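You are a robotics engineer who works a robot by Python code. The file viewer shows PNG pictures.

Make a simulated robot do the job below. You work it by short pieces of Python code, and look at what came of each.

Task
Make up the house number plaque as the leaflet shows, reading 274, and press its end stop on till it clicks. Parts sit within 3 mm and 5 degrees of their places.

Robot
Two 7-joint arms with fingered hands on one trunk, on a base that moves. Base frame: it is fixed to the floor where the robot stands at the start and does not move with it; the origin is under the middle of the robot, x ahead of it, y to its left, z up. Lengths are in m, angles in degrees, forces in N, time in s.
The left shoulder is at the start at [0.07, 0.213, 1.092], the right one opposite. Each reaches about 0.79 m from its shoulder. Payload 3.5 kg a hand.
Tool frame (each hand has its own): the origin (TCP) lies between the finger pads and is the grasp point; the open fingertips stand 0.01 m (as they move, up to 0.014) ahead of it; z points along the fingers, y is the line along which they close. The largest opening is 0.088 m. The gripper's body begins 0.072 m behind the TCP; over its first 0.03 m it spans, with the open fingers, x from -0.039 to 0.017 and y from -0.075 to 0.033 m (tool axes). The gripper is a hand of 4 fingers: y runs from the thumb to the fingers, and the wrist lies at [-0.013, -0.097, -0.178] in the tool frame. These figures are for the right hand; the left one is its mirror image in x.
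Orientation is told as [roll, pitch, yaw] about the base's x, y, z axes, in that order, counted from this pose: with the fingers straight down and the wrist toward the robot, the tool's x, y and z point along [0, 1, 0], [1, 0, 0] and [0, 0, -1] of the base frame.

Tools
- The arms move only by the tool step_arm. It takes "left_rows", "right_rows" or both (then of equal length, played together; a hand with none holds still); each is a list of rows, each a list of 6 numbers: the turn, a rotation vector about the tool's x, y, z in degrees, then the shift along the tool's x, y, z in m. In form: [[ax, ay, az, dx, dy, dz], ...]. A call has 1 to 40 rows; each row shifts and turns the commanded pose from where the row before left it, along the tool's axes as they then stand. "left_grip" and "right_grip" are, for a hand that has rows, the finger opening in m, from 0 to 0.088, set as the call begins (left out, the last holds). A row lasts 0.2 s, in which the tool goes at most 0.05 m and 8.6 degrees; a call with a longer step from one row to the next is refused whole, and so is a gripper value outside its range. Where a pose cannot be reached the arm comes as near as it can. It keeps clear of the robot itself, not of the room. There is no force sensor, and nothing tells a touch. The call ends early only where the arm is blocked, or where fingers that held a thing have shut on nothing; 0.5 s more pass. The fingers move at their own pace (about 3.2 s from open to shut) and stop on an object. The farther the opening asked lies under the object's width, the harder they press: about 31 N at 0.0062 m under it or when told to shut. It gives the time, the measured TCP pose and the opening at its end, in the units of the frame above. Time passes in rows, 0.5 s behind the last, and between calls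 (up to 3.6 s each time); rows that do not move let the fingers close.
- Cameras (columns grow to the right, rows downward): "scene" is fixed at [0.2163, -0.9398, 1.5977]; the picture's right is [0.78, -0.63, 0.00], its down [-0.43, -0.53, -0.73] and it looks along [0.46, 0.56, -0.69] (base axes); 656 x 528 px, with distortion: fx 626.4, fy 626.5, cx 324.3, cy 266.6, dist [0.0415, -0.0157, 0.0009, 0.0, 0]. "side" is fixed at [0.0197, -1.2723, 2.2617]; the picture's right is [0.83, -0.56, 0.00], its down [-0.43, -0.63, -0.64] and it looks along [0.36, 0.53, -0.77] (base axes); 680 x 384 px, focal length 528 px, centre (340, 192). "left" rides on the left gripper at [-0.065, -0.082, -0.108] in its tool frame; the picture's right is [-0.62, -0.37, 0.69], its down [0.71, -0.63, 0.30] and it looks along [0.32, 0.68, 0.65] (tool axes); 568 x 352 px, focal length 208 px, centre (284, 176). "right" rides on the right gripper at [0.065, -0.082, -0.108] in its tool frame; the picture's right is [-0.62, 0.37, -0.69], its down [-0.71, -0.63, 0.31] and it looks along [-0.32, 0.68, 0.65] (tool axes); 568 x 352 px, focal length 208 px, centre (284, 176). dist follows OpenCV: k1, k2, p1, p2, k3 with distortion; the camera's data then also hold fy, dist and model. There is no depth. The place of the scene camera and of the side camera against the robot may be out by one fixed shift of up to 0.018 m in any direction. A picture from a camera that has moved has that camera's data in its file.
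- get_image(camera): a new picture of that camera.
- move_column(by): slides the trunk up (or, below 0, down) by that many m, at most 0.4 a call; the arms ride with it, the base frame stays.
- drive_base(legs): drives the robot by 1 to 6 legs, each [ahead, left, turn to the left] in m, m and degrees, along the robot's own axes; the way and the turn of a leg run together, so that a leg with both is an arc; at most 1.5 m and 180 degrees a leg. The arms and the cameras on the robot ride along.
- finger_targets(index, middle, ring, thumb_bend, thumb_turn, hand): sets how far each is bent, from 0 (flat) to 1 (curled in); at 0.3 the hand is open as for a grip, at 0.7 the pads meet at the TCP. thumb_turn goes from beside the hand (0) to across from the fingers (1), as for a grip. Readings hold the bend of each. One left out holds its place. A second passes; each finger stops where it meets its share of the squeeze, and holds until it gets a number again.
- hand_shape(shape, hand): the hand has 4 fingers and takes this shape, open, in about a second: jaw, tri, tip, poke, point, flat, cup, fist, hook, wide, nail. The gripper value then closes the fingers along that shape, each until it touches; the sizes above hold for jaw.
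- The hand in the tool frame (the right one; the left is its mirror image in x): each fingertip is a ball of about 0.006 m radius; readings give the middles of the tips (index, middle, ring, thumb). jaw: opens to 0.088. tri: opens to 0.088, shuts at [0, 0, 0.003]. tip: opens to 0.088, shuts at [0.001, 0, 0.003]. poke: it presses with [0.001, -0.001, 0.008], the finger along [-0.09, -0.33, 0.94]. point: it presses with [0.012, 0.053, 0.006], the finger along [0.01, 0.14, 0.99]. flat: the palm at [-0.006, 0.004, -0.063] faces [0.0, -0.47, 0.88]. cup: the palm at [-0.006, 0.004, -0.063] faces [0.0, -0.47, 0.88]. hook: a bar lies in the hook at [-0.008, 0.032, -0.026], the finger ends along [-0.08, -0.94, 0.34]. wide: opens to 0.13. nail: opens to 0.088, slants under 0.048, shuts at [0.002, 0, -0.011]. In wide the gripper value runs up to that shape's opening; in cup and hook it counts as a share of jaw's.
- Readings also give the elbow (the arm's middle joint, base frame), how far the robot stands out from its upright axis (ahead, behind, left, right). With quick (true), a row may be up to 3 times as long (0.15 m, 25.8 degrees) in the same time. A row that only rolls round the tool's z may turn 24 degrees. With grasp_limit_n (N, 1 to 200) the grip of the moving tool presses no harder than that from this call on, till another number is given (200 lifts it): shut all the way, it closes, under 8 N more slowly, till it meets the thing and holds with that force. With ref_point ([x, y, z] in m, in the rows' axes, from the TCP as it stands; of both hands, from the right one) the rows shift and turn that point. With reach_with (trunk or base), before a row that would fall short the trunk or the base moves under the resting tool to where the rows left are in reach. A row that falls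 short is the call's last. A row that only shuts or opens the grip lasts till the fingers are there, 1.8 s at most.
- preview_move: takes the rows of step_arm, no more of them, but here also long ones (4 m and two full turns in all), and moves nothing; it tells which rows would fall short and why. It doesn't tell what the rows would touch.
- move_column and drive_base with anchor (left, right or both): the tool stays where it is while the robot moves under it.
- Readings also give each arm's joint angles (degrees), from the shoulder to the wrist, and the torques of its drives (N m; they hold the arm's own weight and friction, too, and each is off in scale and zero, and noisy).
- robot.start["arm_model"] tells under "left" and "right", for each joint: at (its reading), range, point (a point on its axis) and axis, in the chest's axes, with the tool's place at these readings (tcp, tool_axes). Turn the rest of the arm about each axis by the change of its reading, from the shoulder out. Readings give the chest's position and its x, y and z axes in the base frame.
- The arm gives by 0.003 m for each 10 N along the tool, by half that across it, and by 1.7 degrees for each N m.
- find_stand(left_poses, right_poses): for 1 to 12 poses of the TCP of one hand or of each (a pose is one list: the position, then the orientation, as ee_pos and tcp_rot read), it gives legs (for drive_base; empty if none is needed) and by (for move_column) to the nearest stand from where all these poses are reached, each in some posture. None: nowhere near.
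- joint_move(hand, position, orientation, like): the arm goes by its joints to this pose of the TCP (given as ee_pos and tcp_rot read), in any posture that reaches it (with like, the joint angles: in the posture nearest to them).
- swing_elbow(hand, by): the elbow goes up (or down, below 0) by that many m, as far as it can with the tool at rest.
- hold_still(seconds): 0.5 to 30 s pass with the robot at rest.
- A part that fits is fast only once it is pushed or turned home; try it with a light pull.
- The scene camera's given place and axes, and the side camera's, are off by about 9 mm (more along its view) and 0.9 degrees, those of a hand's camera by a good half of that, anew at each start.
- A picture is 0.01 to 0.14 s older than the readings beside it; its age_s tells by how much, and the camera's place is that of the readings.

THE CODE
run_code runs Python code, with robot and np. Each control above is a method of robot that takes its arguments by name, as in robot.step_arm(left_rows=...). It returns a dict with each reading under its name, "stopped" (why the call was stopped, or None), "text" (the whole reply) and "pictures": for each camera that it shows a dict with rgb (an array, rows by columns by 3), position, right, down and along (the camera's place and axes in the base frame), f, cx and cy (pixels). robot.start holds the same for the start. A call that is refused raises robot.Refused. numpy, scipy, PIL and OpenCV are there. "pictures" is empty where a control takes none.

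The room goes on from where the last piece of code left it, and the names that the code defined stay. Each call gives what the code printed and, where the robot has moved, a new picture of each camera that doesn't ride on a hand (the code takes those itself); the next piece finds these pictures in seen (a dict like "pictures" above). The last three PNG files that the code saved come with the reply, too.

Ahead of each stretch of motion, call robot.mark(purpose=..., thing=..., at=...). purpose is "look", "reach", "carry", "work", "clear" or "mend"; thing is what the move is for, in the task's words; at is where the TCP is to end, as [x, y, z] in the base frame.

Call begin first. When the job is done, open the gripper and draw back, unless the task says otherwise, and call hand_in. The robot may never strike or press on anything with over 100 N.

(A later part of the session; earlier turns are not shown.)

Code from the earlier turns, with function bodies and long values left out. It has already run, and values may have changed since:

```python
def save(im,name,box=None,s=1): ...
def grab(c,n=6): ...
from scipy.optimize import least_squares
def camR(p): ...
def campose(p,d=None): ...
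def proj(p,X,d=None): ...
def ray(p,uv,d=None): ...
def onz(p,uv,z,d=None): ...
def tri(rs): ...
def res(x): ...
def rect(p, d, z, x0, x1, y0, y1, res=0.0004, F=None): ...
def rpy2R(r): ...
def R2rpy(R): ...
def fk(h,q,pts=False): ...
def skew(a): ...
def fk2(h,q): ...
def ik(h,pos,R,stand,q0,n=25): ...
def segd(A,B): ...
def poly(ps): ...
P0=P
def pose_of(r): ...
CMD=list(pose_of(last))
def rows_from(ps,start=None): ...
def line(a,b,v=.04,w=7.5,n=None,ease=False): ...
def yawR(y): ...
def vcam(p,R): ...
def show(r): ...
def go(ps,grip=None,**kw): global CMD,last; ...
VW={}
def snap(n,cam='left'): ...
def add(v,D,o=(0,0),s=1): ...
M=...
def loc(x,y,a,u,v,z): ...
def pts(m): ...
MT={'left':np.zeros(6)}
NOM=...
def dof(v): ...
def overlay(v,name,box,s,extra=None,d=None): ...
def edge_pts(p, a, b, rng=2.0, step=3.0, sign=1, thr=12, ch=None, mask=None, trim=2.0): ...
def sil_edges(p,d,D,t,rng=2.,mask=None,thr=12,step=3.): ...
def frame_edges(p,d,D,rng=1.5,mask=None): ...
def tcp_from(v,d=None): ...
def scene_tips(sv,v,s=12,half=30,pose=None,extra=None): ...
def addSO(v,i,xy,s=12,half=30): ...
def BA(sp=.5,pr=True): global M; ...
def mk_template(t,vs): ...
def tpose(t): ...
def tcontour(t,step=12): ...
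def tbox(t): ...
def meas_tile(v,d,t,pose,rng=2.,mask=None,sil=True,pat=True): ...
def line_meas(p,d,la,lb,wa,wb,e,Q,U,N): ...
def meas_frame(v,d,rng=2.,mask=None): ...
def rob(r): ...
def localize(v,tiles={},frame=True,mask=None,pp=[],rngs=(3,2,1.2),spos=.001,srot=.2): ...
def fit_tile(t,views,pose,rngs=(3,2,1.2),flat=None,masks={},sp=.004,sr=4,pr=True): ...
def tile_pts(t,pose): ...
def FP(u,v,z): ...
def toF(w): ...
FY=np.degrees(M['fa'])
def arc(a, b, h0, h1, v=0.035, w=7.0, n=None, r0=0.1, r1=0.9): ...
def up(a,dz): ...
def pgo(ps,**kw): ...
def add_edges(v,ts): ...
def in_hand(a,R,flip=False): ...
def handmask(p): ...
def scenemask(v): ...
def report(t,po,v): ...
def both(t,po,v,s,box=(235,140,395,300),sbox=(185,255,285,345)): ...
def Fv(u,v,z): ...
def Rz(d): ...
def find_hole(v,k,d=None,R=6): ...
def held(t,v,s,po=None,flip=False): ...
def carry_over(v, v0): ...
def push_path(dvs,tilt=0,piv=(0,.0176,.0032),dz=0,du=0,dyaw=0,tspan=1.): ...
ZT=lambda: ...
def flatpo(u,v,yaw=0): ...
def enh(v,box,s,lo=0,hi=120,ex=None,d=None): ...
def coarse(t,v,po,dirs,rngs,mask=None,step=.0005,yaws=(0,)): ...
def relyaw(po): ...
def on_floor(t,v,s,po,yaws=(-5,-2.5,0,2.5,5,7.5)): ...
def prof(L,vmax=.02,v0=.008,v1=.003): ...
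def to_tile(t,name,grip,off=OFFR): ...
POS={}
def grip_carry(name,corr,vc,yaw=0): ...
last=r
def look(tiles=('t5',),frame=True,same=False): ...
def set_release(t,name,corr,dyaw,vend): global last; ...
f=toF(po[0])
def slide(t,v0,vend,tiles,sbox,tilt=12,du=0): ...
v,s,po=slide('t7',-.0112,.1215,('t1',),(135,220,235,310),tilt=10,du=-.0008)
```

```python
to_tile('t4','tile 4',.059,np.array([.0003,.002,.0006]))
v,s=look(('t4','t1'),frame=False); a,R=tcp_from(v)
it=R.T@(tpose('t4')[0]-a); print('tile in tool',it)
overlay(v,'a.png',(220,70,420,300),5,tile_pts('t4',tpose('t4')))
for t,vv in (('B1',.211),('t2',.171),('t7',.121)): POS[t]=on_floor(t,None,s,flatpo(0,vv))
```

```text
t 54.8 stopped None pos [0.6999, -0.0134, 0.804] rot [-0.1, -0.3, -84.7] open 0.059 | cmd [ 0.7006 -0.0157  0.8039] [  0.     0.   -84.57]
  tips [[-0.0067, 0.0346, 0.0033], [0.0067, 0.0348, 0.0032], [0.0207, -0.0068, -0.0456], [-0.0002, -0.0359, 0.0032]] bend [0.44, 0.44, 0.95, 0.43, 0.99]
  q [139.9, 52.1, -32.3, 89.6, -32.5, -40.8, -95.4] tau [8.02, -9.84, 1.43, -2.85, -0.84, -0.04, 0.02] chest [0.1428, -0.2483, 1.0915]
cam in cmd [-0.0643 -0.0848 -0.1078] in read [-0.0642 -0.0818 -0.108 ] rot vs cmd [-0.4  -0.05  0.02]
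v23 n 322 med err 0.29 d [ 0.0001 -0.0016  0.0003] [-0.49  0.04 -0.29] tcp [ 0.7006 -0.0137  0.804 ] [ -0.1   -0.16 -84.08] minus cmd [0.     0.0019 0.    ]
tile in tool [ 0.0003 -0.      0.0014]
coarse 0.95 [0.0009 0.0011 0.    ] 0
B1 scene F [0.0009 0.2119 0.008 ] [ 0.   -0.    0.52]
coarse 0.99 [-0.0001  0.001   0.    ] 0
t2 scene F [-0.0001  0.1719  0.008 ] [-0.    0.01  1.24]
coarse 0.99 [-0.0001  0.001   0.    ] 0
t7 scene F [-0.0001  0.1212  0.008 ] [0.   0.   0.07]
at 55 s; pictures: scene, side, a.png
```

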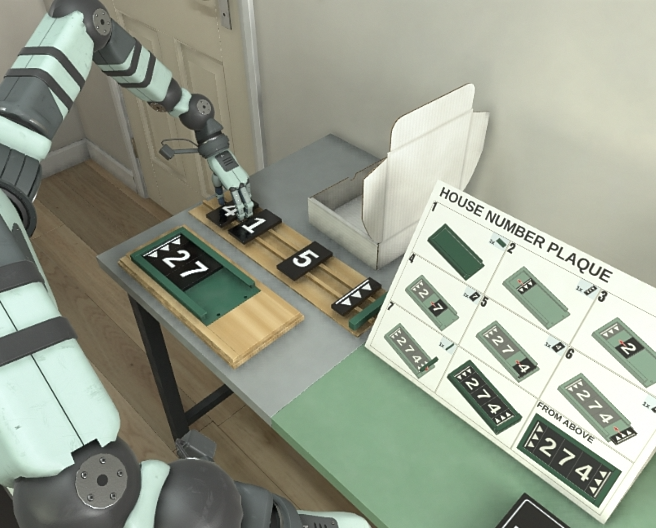

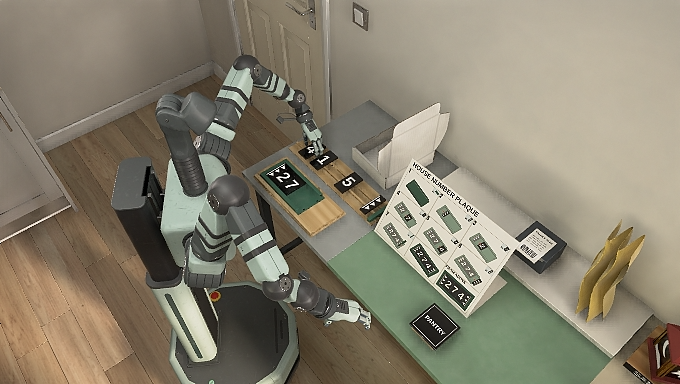

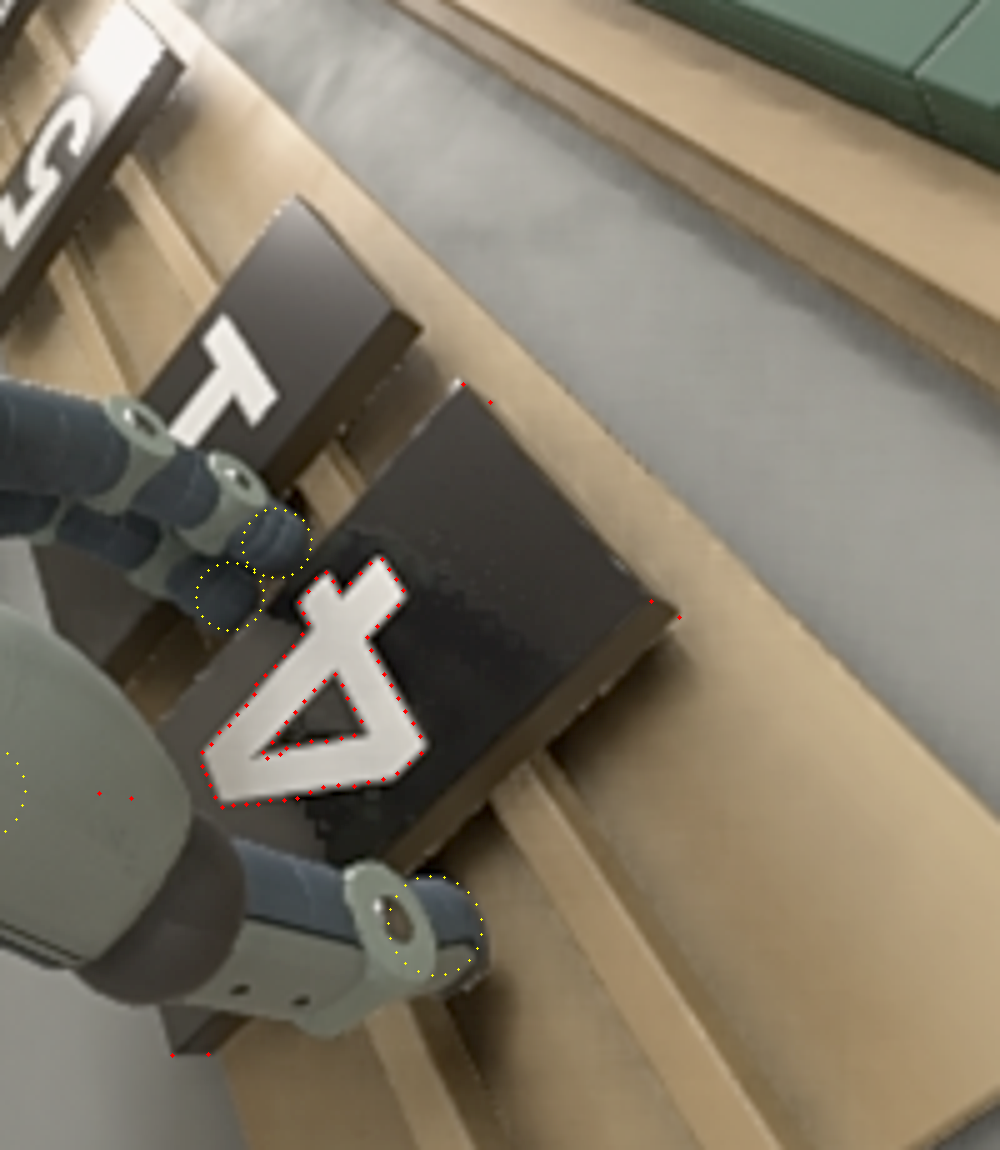

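```python
OFFF=np.array([.0013,.0007,.001])
grip_carry('tile 4',np.array([.0002,0,.0003]),-.016,yaw=-.2)
v,s=look()
po=held('t4',v,s); both('t4',po,v,s,box=(225,130,425,330))
```

```text
t 57.2 stopped None pos [0.7, -0.0132, 0.8035] rot [-0.1, -0.3, -84.7] open 0.0445 | cmd [ 0.7008 -0.0157  0.8042] [  0.     0.   -84.57]
  tips [[-0.0072, 0.0279, 0.0031], [0.0066, 0.0276, 0.0029], [0.0213, -0.0039, -0.0554], [0.0004, -0.0297, 0.003]] bend [0.5, 0.5, 1.0, 0.49, 1.0]
  q [140.0, 52.0, -32.3, 89.7, -32.5, -40.8, -95.4] tau [8.54, -9.51, 1.64, -2.87, -0.8, -0.19, 0.04] chest [0.1428, -0.2483, 1.0915]
t 61.3 stopped None pos [0.5538, -0.2651, 0.8146] rot [-0.1, -0.3, -84.7] open 0.0445 | cmd [ 0.5544 -0.2667  0.8142] [  0.     0.   -84.65]
  tips [[-0.0072, 0.0279, 0.0031], [0.0066, 0.0276, 0.0029], [0.0211, -0.004, -0.0562], [-0.0014, -0.0296, 0.0034]] bend [0.5, 0.5, 1.0, 0.48, 0.99]
  q [136.6, 23.5, -7.2, 133.3, -25.3, 6.9, -81.7] tau [10.2, -2.35, 1.64, -0.8, -1.1, -0.09, 0.07] chest [0.143, -0.2493, 1.0911]
cam in cmd [-0.0632 -0.0828 -0.1091] in read [-0.063  -0.0806 -0.109 ] rot vs cmd [-0.23 -0.08 -0.04]
v24 n 206 med err 0.30 d [0.     0.0002 0.0005] [ 0.11  0.2  -0.11] tcp [ 0.5559 -0.2663  0.8148] [ -0.33  -0.19 -84.68] minus cmd [0.0015 0.0004 0.0006]
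t4 n {'v24': 193} med err 0.30 sd [0.0002 0.0002 0.0003] [0.44 0.37 0.33] pos [ 0.556  -0.2654  0.8116] rpy [-0.95  0.22  5.95]
in tool [ 0.0002 -0.0009  0.0031] F [ 0.001  -0.0155  0.012 ] rel rpy [-0.95  0.22  0.4 ] tcp F [ 0.0008 -0.0164  0.0151]
   t4NLb [-0.0487  0.0086  0.0046]
   t4NRb [-0.0483 -0.0405  0.0054]
   t4FLb [0.0503 0.0093 0.0042]
   t4FRb [ 0.0507 -0.0398  0.005 ]
coarse 0.97 [-0.0019  0.0021  0.0028] 0
t4 n {'v24': 166, 's24': 79} med err 0.23 sd [0.0001 0.0002 0.0002] [0.4  0.27 0.3 ] pos [ 0.5548 -0.264   0.8135] rpy [-0.18  0.82  6.  ]
in tool [-0.0008 -0.0025  0.0013] F [-0.     -0.0139  0.0138] rel rpy [-0.18  0.82  0.46] tcp F [ 0.0008 -0.0164  0.0151]
   t4NLb [-0.0498  0.0102  0.0072]
   t4NRb [-0.0494 -0.0389  0.0074]
   t4FLb [0.0492 0.011  0.0058]
   t4FRb [ 0.0496 -0.0381  0.006 ]
at 61 s; pictures: scene, side, a.png, s.png
```

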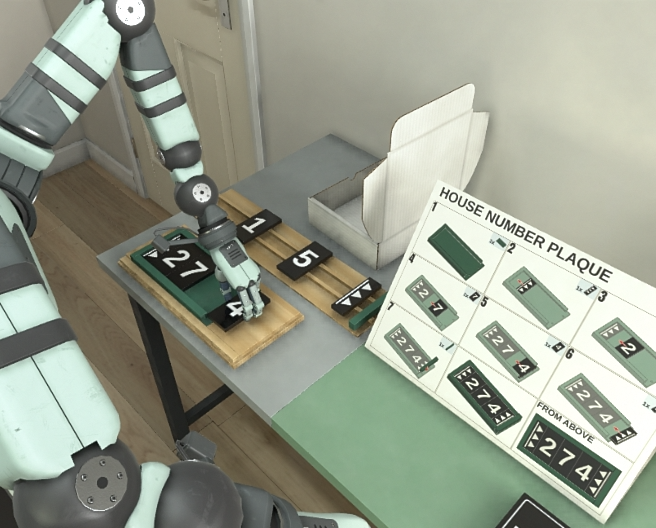

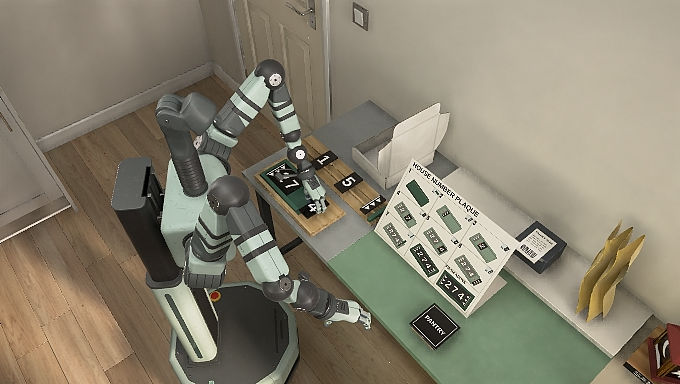

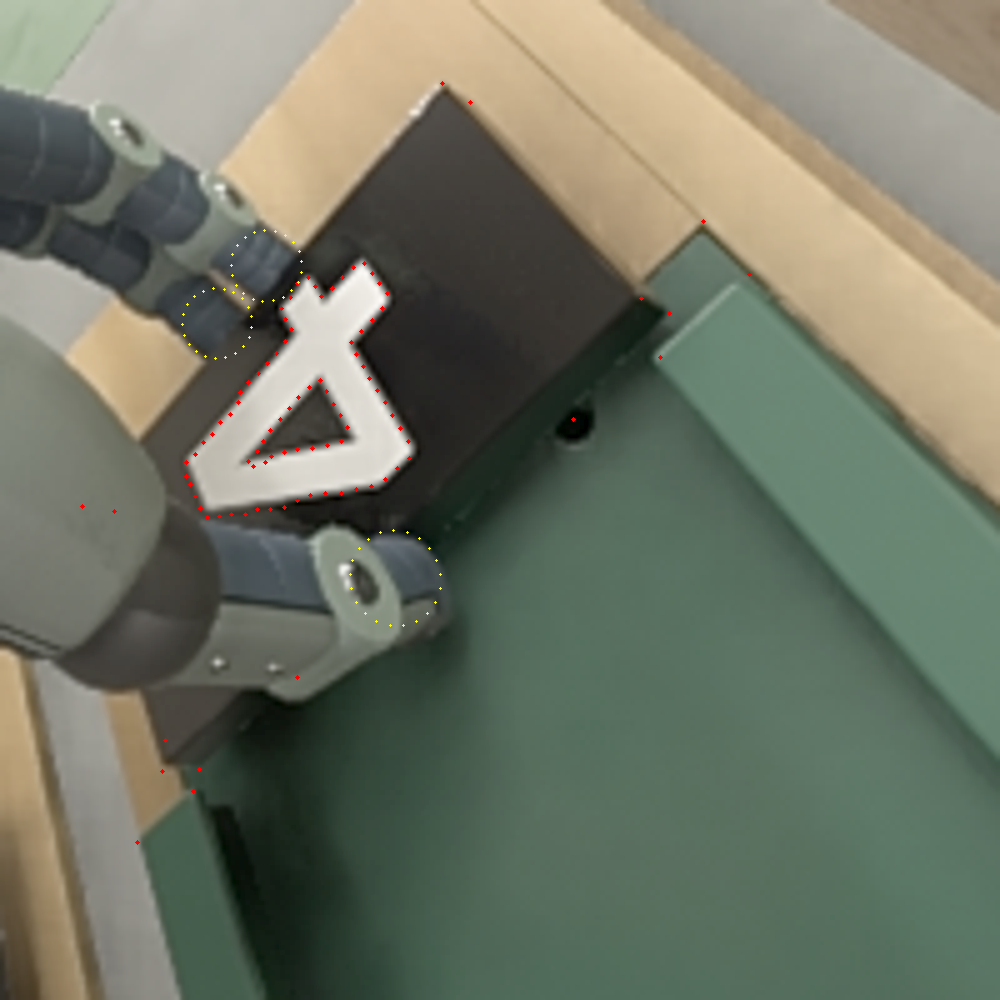

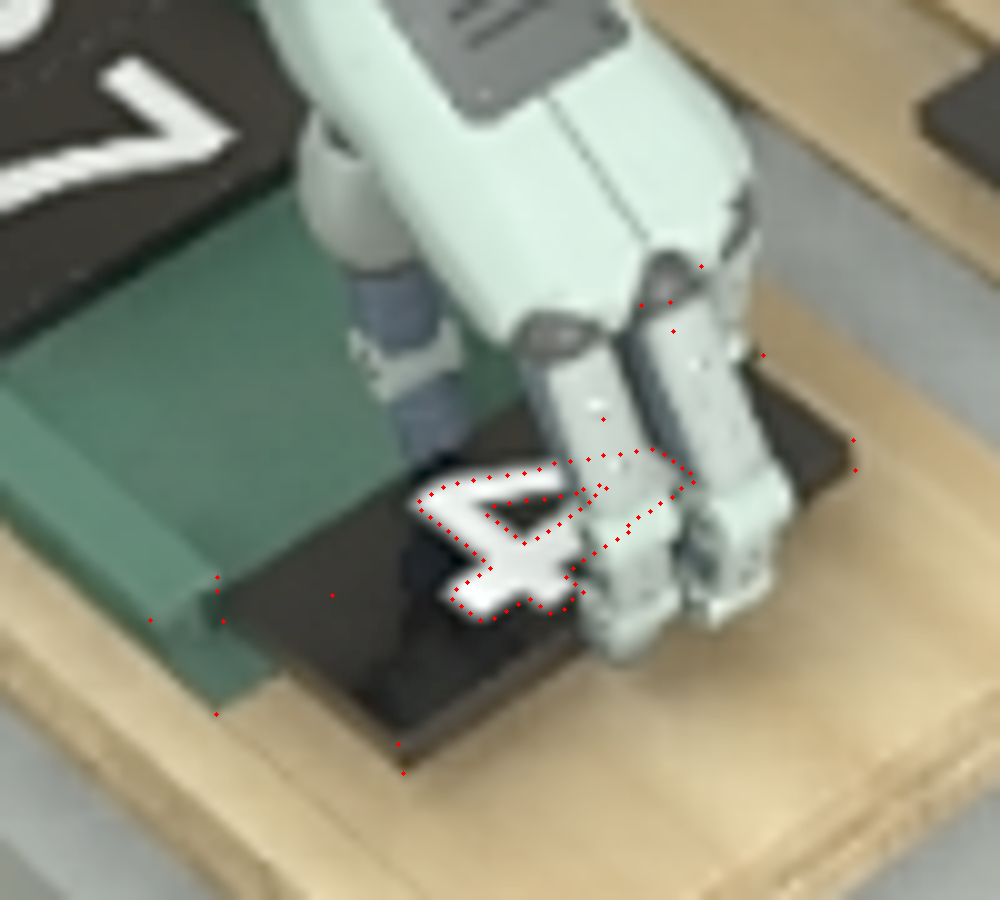

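```python
po=set_release('t4','tile 4',(-.0002,.001,-.0053),0,.0715); f=toF(po[0])
if abs(f[0]-.0003)<.0007 and abs(relyaw(po)[2])<2:
    v,s,po=slide('t4',f[1],.0722,('t1','t5'),(150,230,250,320),tilt=10)
```

```text
t 62.2 stopped None pos [0.5547, -0.2637, 0.8092] rot [-0.1, -0.3, -84.7] open 0.0439 | cmd [ 0.5541 -0.2657  0.8089] [  0.     0.   -84.65]
  tips [[-0.0072, 0.0279, 0.0031], [0.0066, 0.0276, 0.0029], [0.0211, -0.004, -0.0562], [0.0004, -0.0307, 0.0034]] bend [0.5, 0.5, 1.0, 0.49, 1.0]
  q [135.4, 24.0, -7.3, 133.0, -25.6, 7.4, -82.6] tau [10.47, -3.19, 1.9, -0.84, -1.05, 0.05, 0.1] chest [0.143, -0.2492, 1.0911]
t 63.4 stopped None pos [0.5548, -0.2639, 0.8095] rot [-0.1, -0.3, -84.7] open 0.0714 | cmd [ 0.5541 -0.2657  0.8089] [  0.     0.   -84.65]
  tips [[-0.0072, 0.0279, 0.0031], [0.0066, 0.0273, 0.0038], [0.0211, -0.004, -0.0562], [0.0058, -0.0581, -0.0019]] bend [0.5, 0.5, 1.0, 0.23, 1.0]
  q [135.5, 23.9, -7.3, 133.0, -25.6, 7.3, -82.6] tau [10.49, -2.7, 1.49, -0.46, -0.9, -0.03, 0.08] chest [0.1429, -0.2493, 1.0911]
cam in cmd [-0.0638 -0.0842 -0.1087] in read [-0.065  -0.0819 -0.1084] rot vs cmd [-0.39 -0.14 -0.04]
v25 n 213 med err 0.23 d [-0.0011  0.0007  0.0009] [ 0.11  0.19 -0.07] tcp [ 0.5558 -0.2646  0.8097] [ -0.34  -0.34 -84.7 ] minus cmd [0.0017 0.0011 0.0008]
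coarse 0.96 [0.001  0.0001 0.    ] -2.5
hand  F [ 0.001  -0.0103  0.008 ] [ 0.    0.   -1.17] tcp F [ 0.001  -0.0146  0.01  ]
coarse 0.97 [0.0009 0.0011 0.    ] -2.5
t4 scene F [ 0.001  -0.0091  0.008 ] [-0.   -0.    0.56]
at 63 s; pictures: scene, side, a.png, s.png
```

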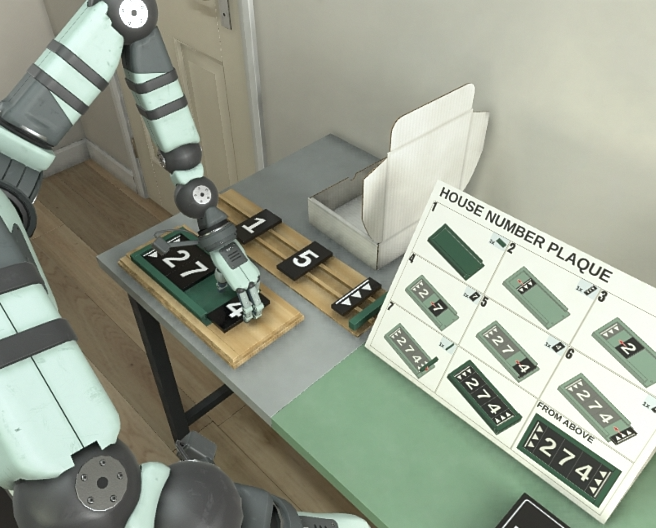

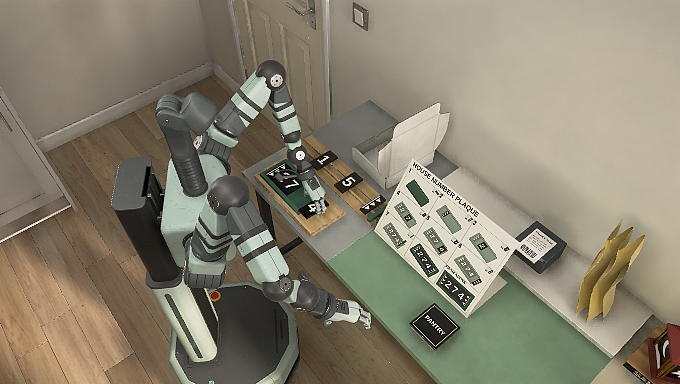

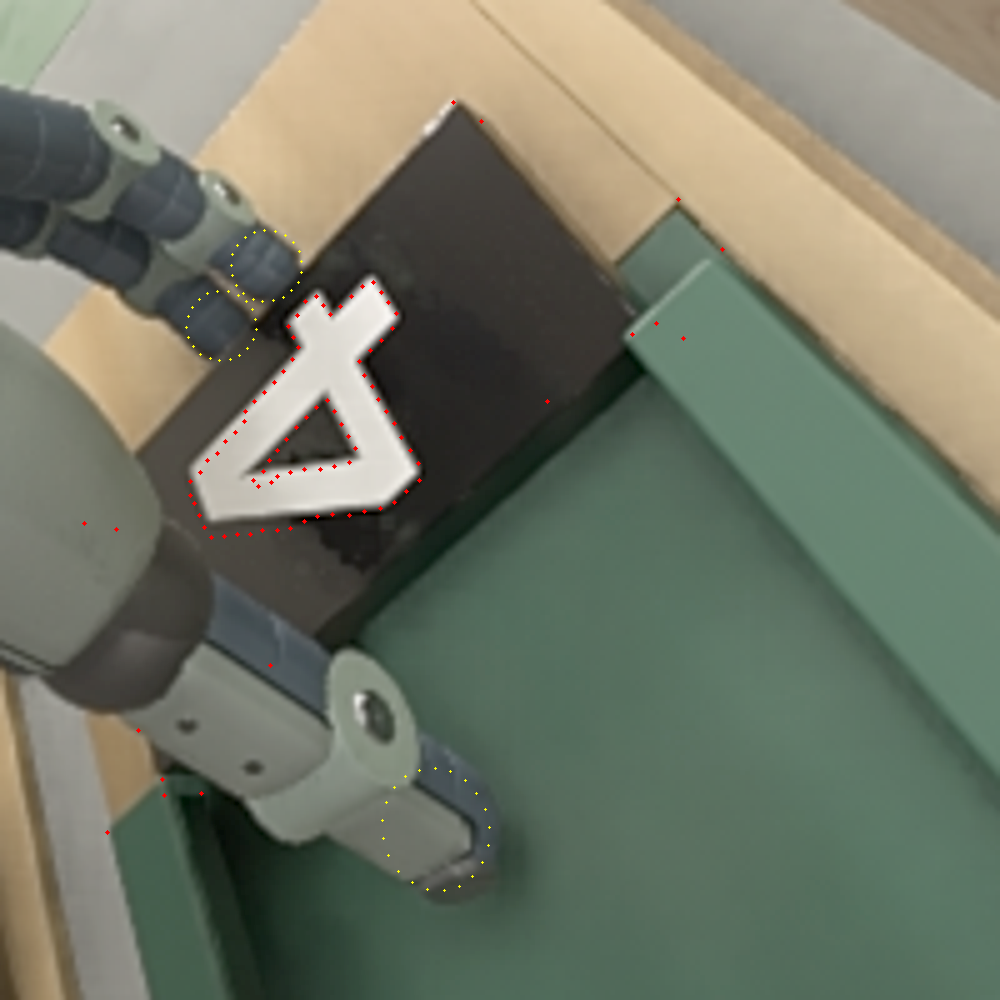

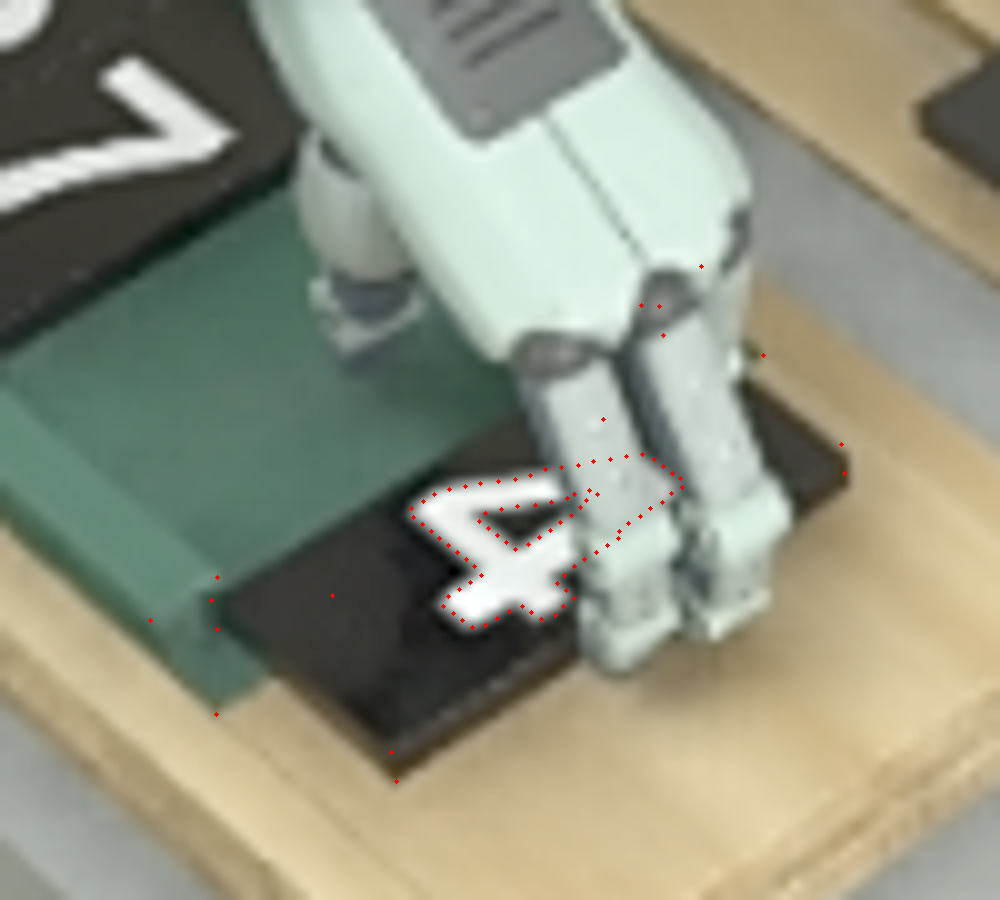

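```python
v,s,po=slide('t4',-.0098,.0722,('t1','t5'),(150,230,250,320),tilt=10,du=-.0006)
```

```text
t 64.4 stopped None pos [0.5516, -0.2557, 0.8098] rot [-0.1, -0.3, -84.7] open 0.0782 | cmd [ 0.5526 -0.2568  0.8094] [  0.     0.   -84.65]
  tips [[-0.0072, 0.0279, 0.0031], [0.0066, 0.0273, 0.0038], [0.0211, -0.004, -0.0562], [0.0043, -0.0639, -0.006]] bend [0.5, 0.5, 1.0, 0.0, 1.0]
  q [136.2, 25.2, -9.0, 133.8, -25.9, 6.8, -84.4] tau [9.86, -2.71, 1.37, -0.05, -0.9, 0.0, 0.01] chest [0.1429, -0.2491, 1.0911]
cam in cmd [-0.063  -0.0846 -0.1087] in read [-0.0624 -0.0828 -0.1086] rot vs cmd [-0.35 -0.02 -0.02]
v26 n 268 med err 0.20 d [-0.0007 -0.0002  0.0012] [ 0.14  0.19 -0.19] tcp [ 0.5546 -0.2558  0.81  ] [ -0.32  -0.36 -84.67] minus cmd [0.002  0.0009 0.0007]
coarse 0.96 [-0.0009 -0.0011  0.    ] 0
hand  F [ 0.0004 -0.0015  0.008 ] [-0.01 -0.01  0.56] tcp F [ 0.0006 -0.0058  0.0104]
coarse 0.96 [-0.0001  0.001   0.    ] 0
t4 scene F [ 0.0002 -0.0004  0.008 ] [-0.   -0.    2.24]
t 66.0 stopped None pos [0.5472, -0.1828, 0.8147] rot [0.0, 9.5, -84.6] open 0.078 | cmd [ 0.5457 -0.1855  0.8143] [  0.    10.   -84.65]
  tips [[-0.0072, 0.0279, 0.0031], [0.0066, 0.0273, 0.0038], [0.0211, -0.004, -0.0562], [0.0043, -0.0639, -0.006]] bend [0.5, 0.5, 1.0, 0.0, 1.0]
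  q [143.8, 23.5, -19.0, 137.7, -20.9, 1.2, -87.1] tau [9.58, -3.63, 0.82, -0.43, -0.65, -0.12, 0.08] chest [0.1428, -0.2493, 1.0911]
cam in cmd [-0.0645 -0.0837 -0.1069] in read [-0.0662 -0.0803 -0.1076] rot vs cmd [-0.5   0.07 -0.12]
v27 n 244 med err 0.11 d [-0.0016  0.0002  0.0003] [ 0.04  0.18 -0.06] tcp [ 0.5473 -0.1851  0.8146] [ -0.09   9.58 -84.58] minus cmd [0.0016 0.0004 0.0002]
coarse 0.96 [-0.0009 -0.0011  0.    ] 0
hand  F [-0.0001  0.0708  0.008 ] [ 0.   -0.    0.45] tcp F [0.0001 0.0653 0.0149]
coarse 0.96 [-0.001  -0.0001  0.    ] 0
t4 scene F [-0.0002  0.072   0.008 ] [-0.    0.    0.19]
at 66 s; pictures: scene, side, a.png, s.png
```

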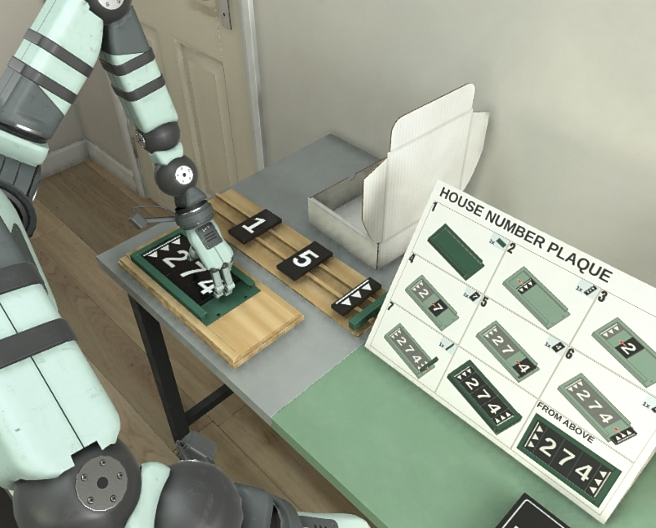

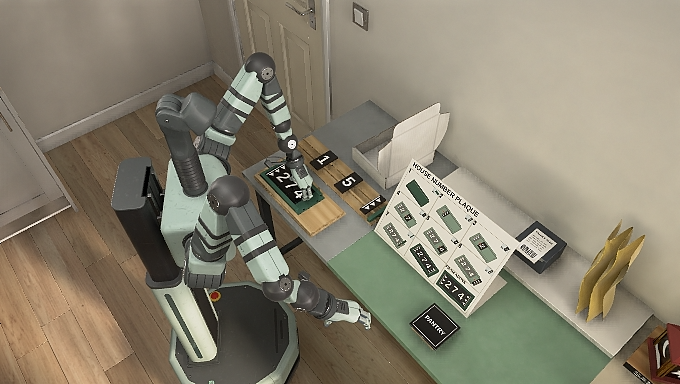

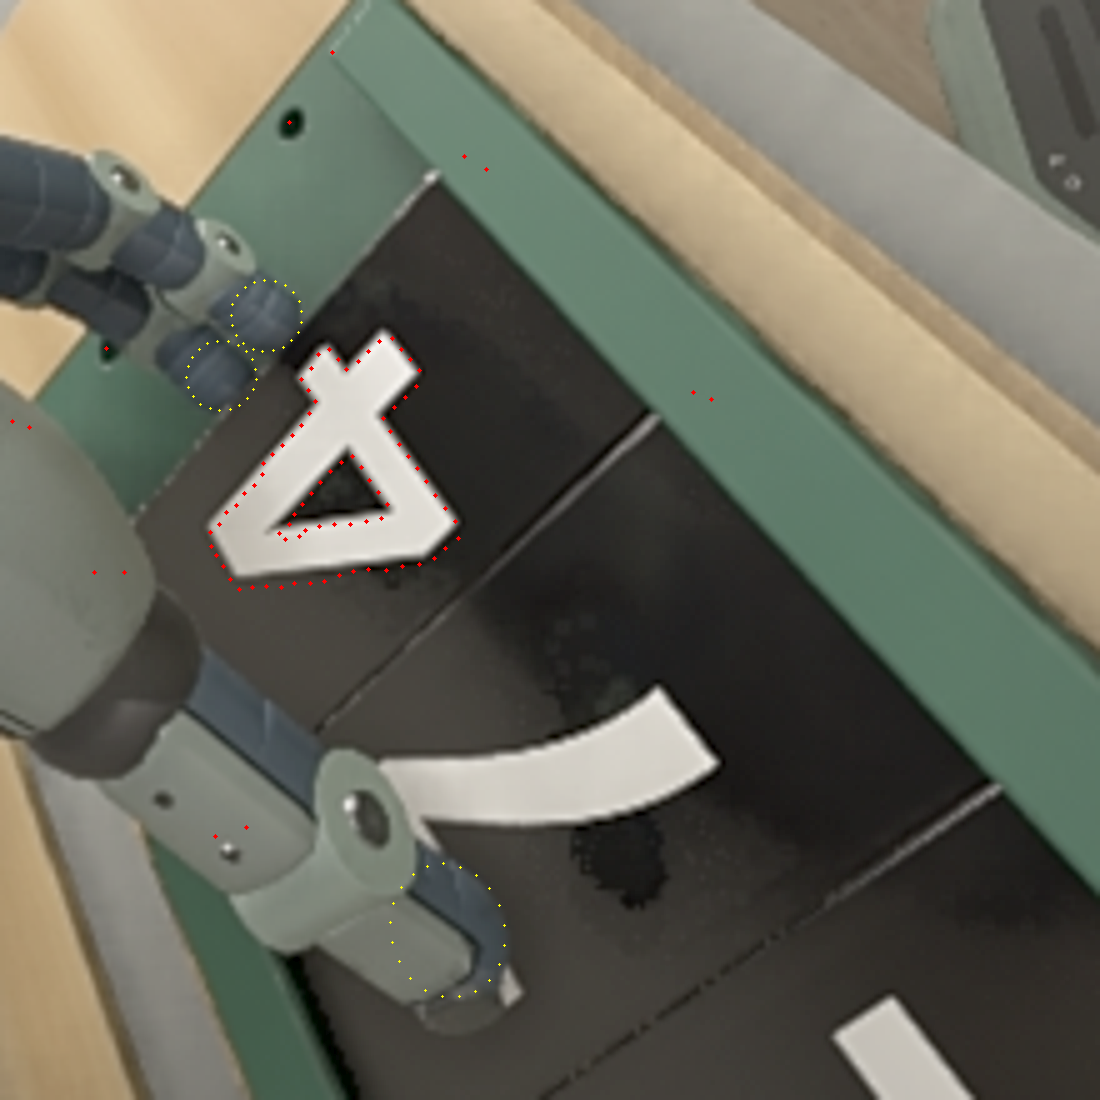

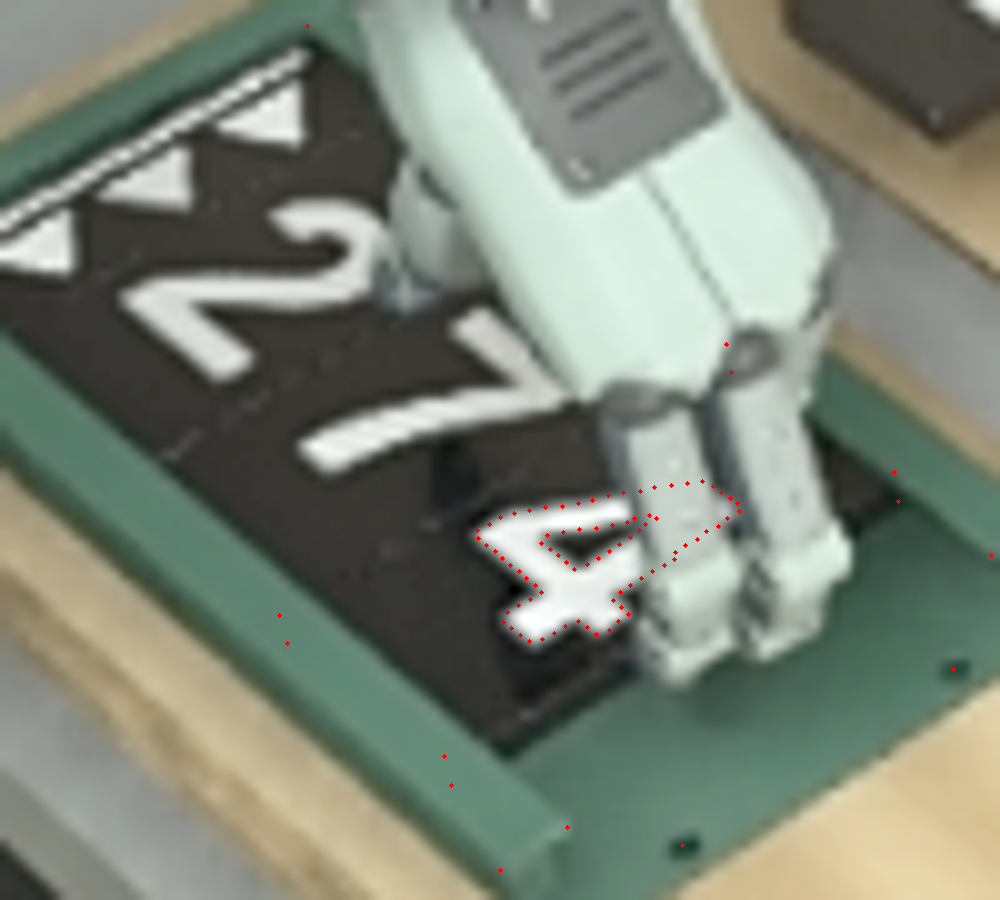

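```python
EOB=[('v18',(215,85),12,dict(NR=(715,62),NL=(780,118),NLb=(888,215))),
('s1',(130,170),5,dict(NL=(1096,757),NR=(1122,774),NRb=(1123,802),NLb=(1097,785))),
('v1',(0,0),2.5,dict(FR=(869,546),FL=(865,564),NR=(1023,597),NL=(1020,614))),
('r0',(60,0),5,dict(FL=(1131,634),FR=(1146,649),NL=(1046,766),NR=(1065,785))),
('v2',(240,60),4,dict(NR=(288,138),NL=(297,153),NLb=(306,161),FR=(120,298),FL=(126,313),FLb=(139,321)))]
def ept(x,k): return loc(x[0],x[1],x[2],x[3]*(1 if k[0]=='F' else -1),x[4]*(1 if k[1]=='L' else -1),x[5]+(0 if k[-1]=='b' else x[6]))
def f(x): return np.r_[np.concatenate([proj(VW[v],ept(x,k),dof(v))-(np.array(uv)/s_+o) for v,o,s_,D in EOB for k,uv in D.items()]),(x[5]-M['zt']+.007)/.001]
s_=least_squares(f,[.74,-.408,.097,.06,.007,.7955,.015],loss='soft_l1'); ES=s_.x; print(ES,np.abs(s_.fun).max())
print('gap centre B2 -> stop face',-(Rz(-np.degrees(M['B2a']))@(np.r_[ES[:2],0]-[M['B2x'],M['B2y'],0]))[1]-ES[4])
def on_x(uv,x):
    t,d=ray(NOM,uv,MT['left']); return t+d*(x-t[0])/d[0]
for nm,uv in (('DIP open41',np.array([220,560])/7+(240,90)),('PIP open41',np.array([75,468])/7+(240,90)),('DIP 25',np.array([247,465])/7+(240,110)),('thumb IP 41',np.array([392,1085])/7+(240,90))): print(nm,on_x(uv,-.0145 if nm[0]!='t' else -.009))
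save(enh('s23',(315,260,400,345),12,0,200),'a.png')
save(P0['scene']['rgb'],'b.png',(40,0,150,90),11)
```

```text
[ 0.7384 -0.4069  0.1016  0.0591  0.0061  0.796   0.0136] 2.5236914097684178
gap centre B2 -> stop face 0.037318960887779765
DIP open41 [-0.0145  0.0306 -0.0098]
PIP open41 [-0.0145  0.0368 -0.0286]
DIP 25 [-0.0145  0.0225 -0.0093]
thumb IP 41 [-0.009  -0.0369 -0.017 ]
at 66 s; pictures: a.png, b.png
```

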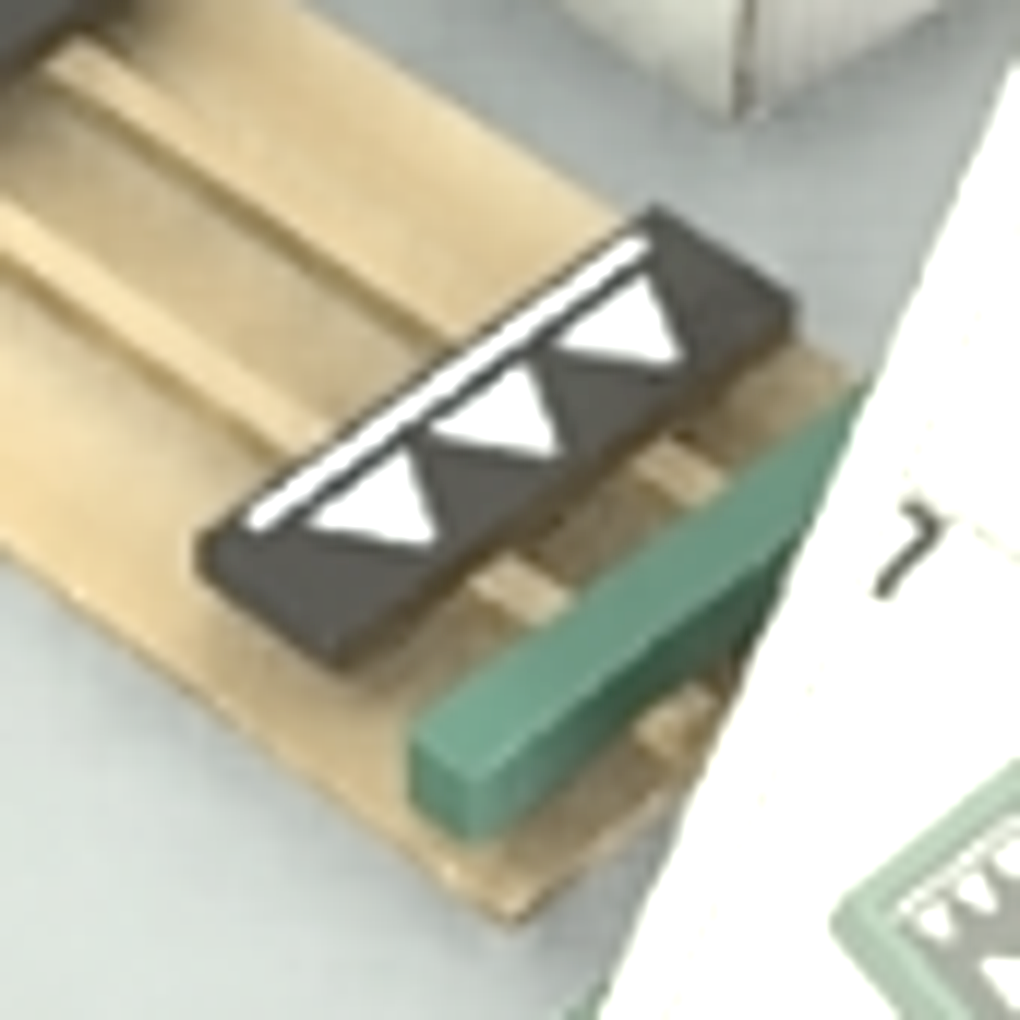

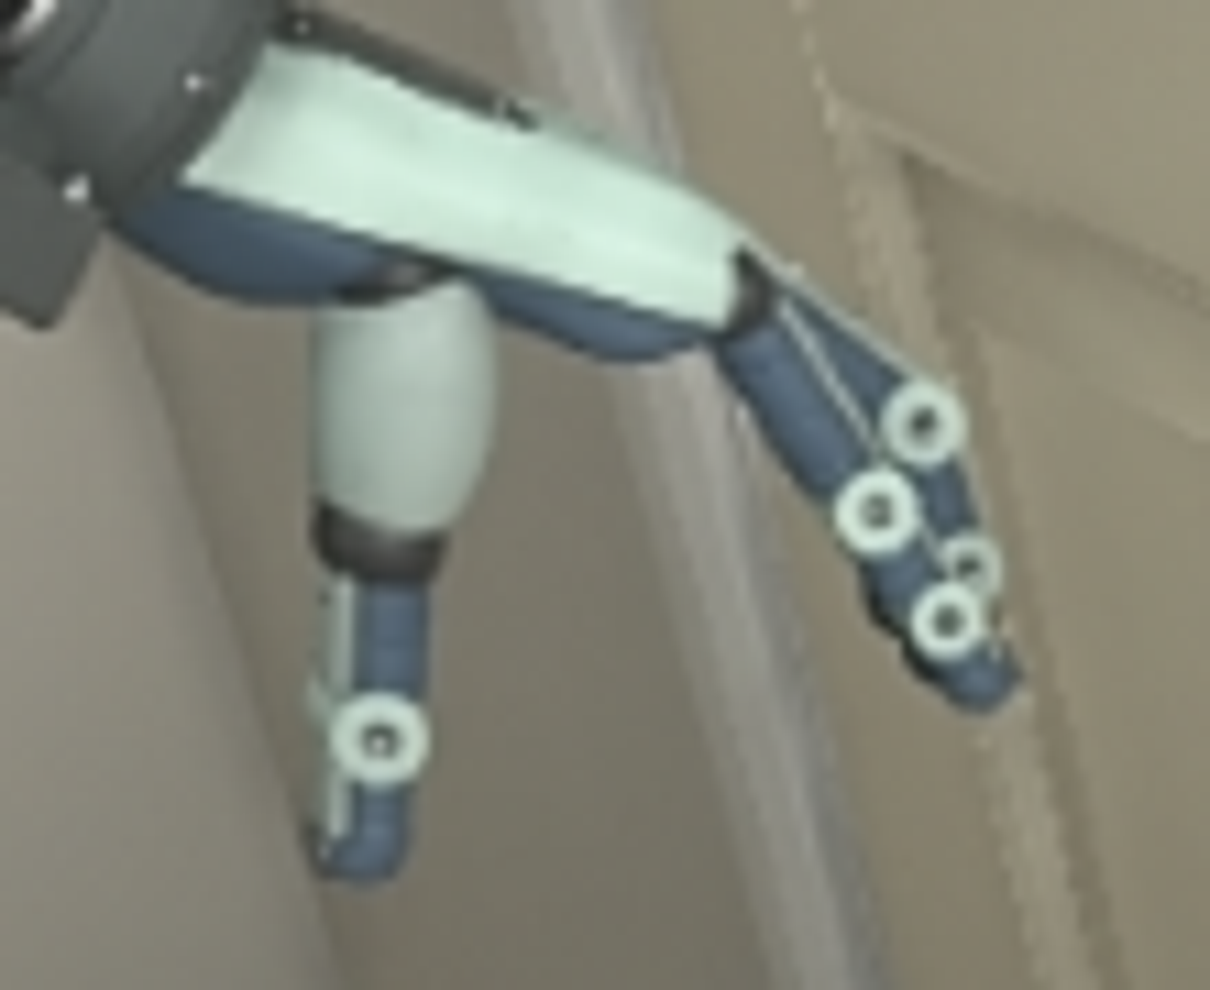

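```python
to_tile('B2','last border tile',.037,np.array([.0004,.0004,0.0]))
v,s=look(('B2',),frame=False); a,R=tcp_from(v)
it=R.T@(tpose('B2')[0]-a); print('tile in tool',it)
ex=tile_pts('B2',tpose('B2')); ex.update({k:ept(ES,k) for k in ('NL','NR','FL','FR','NLb','FLb')})
overlay(v,'a.png',(200,70,420,300),5,ex)
for t,vv in (('B1',.211),('t2',.171),('t7',.121),('t4',.071)): POS[t]=on_floor(t,None,s,flatpo(0,vv))
H=(FP(.0005,-.006,.016)-OFFF,yawR(FY+90-.01))
def turn_path(start,H,n=30):
    l=[up(start,.005),up(start,.014)]
    ps=arc(l[-1],(H[0],start[1]),.07,.07,n=n); y0=R2rpy(start[1])[2]; y1=R2rpy(H[1])[2]
    w=np.minimum(1,np.minimum(np.arange(n)/3,np.maximum(0,np.arange(n)[::-1]-.5)/2.5)); f=np.cumsum(w)/w.sum()
    return l+[(p,yawR(y0+(y1-y0)*k)) for (p,_),k in zip(ps,f)]
ps=turn_path(CMD,H,27); print(np.abs(np.array(rows_from(ps))).max(0)); print(robot.preview_move(left_rows=rows_from(ps))['text'])
```

```text
t 69.3 stopped None pos [0.7344, -0.363, 0.8082] rot [0.3, -0.4, -84.4] open 0.0369 | cmd [ 0.7346 -0.364   0.8045] [  0.     0.   -84.42]
  tips [[-0.0067, 0.025, 0.003], [0.0071, 0.0244, 0.0036], [0.0213, -0.0065, -0.0469], [-0.0002, -0.025, 0.0031]] bend [0.53, 0.54, 0.95, 0.54, 1.0]
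  q [116.6, 16.1, 5.6, 81.1, -24.3, -19.7, -59.5] tau [13.48, -1.19, 1.79, -3.12, -0.39, 0.11, 0.02] chest [0.1426, -0.2492, 1.0912]
cam in cmd [-0.0641 -0.0848 -0.1105] in read [-0.0635 -0.083  -0.1077] rot vs cmd [-0.49  0.15 -0.02]
v28 n 236 med err 0.20 d [-0.0001 -0.0003 -0.0004] [ 0.1   0.05 -0.13] tcp [ 0.735  -0.3622  0.8083] [ -0.    -0.55 -84.4 ] minus cmd [0.0004 0.0018 0.0037]
tile in tool [-0.0002  0.0014  0.0057]
coarse 0.95 [0.0009 0.0011 0.    ] 0
B1 scene F [0.0009 0.2119 0.008 ] [0.   0.   0.53]
coarse 0.99 [-0.0001  0.001   0.    ] 0
t2 scene F [-0.0002  0.1719  0.008 ] [-0.    0.    1.16]
coarse 0.99 [-0.0001  0.001   0.    ] 0
t7 scene F [-0.0003  0.122   0.008 ] [-0.    0.    0.07]
coarse 0.98 [-0.0001  0.001   0.    ] 0
t4 scene F [-0.0004  0.0714  0.008 ] [ 0.    0.01 -1.17]
[0.     0.     7.8928 0.0105 0.0121 0.009 ]
every row is in reach
left fingertips at the last pose, as now bent (base frame): [[0.558, -0.229, 0.812], [0.544, -0.232, 0.812], [0.533, -0.263, 0.862], [0.556, -0.28, 0.812]]
at 69 s; pictures: scene, side, a.png
```

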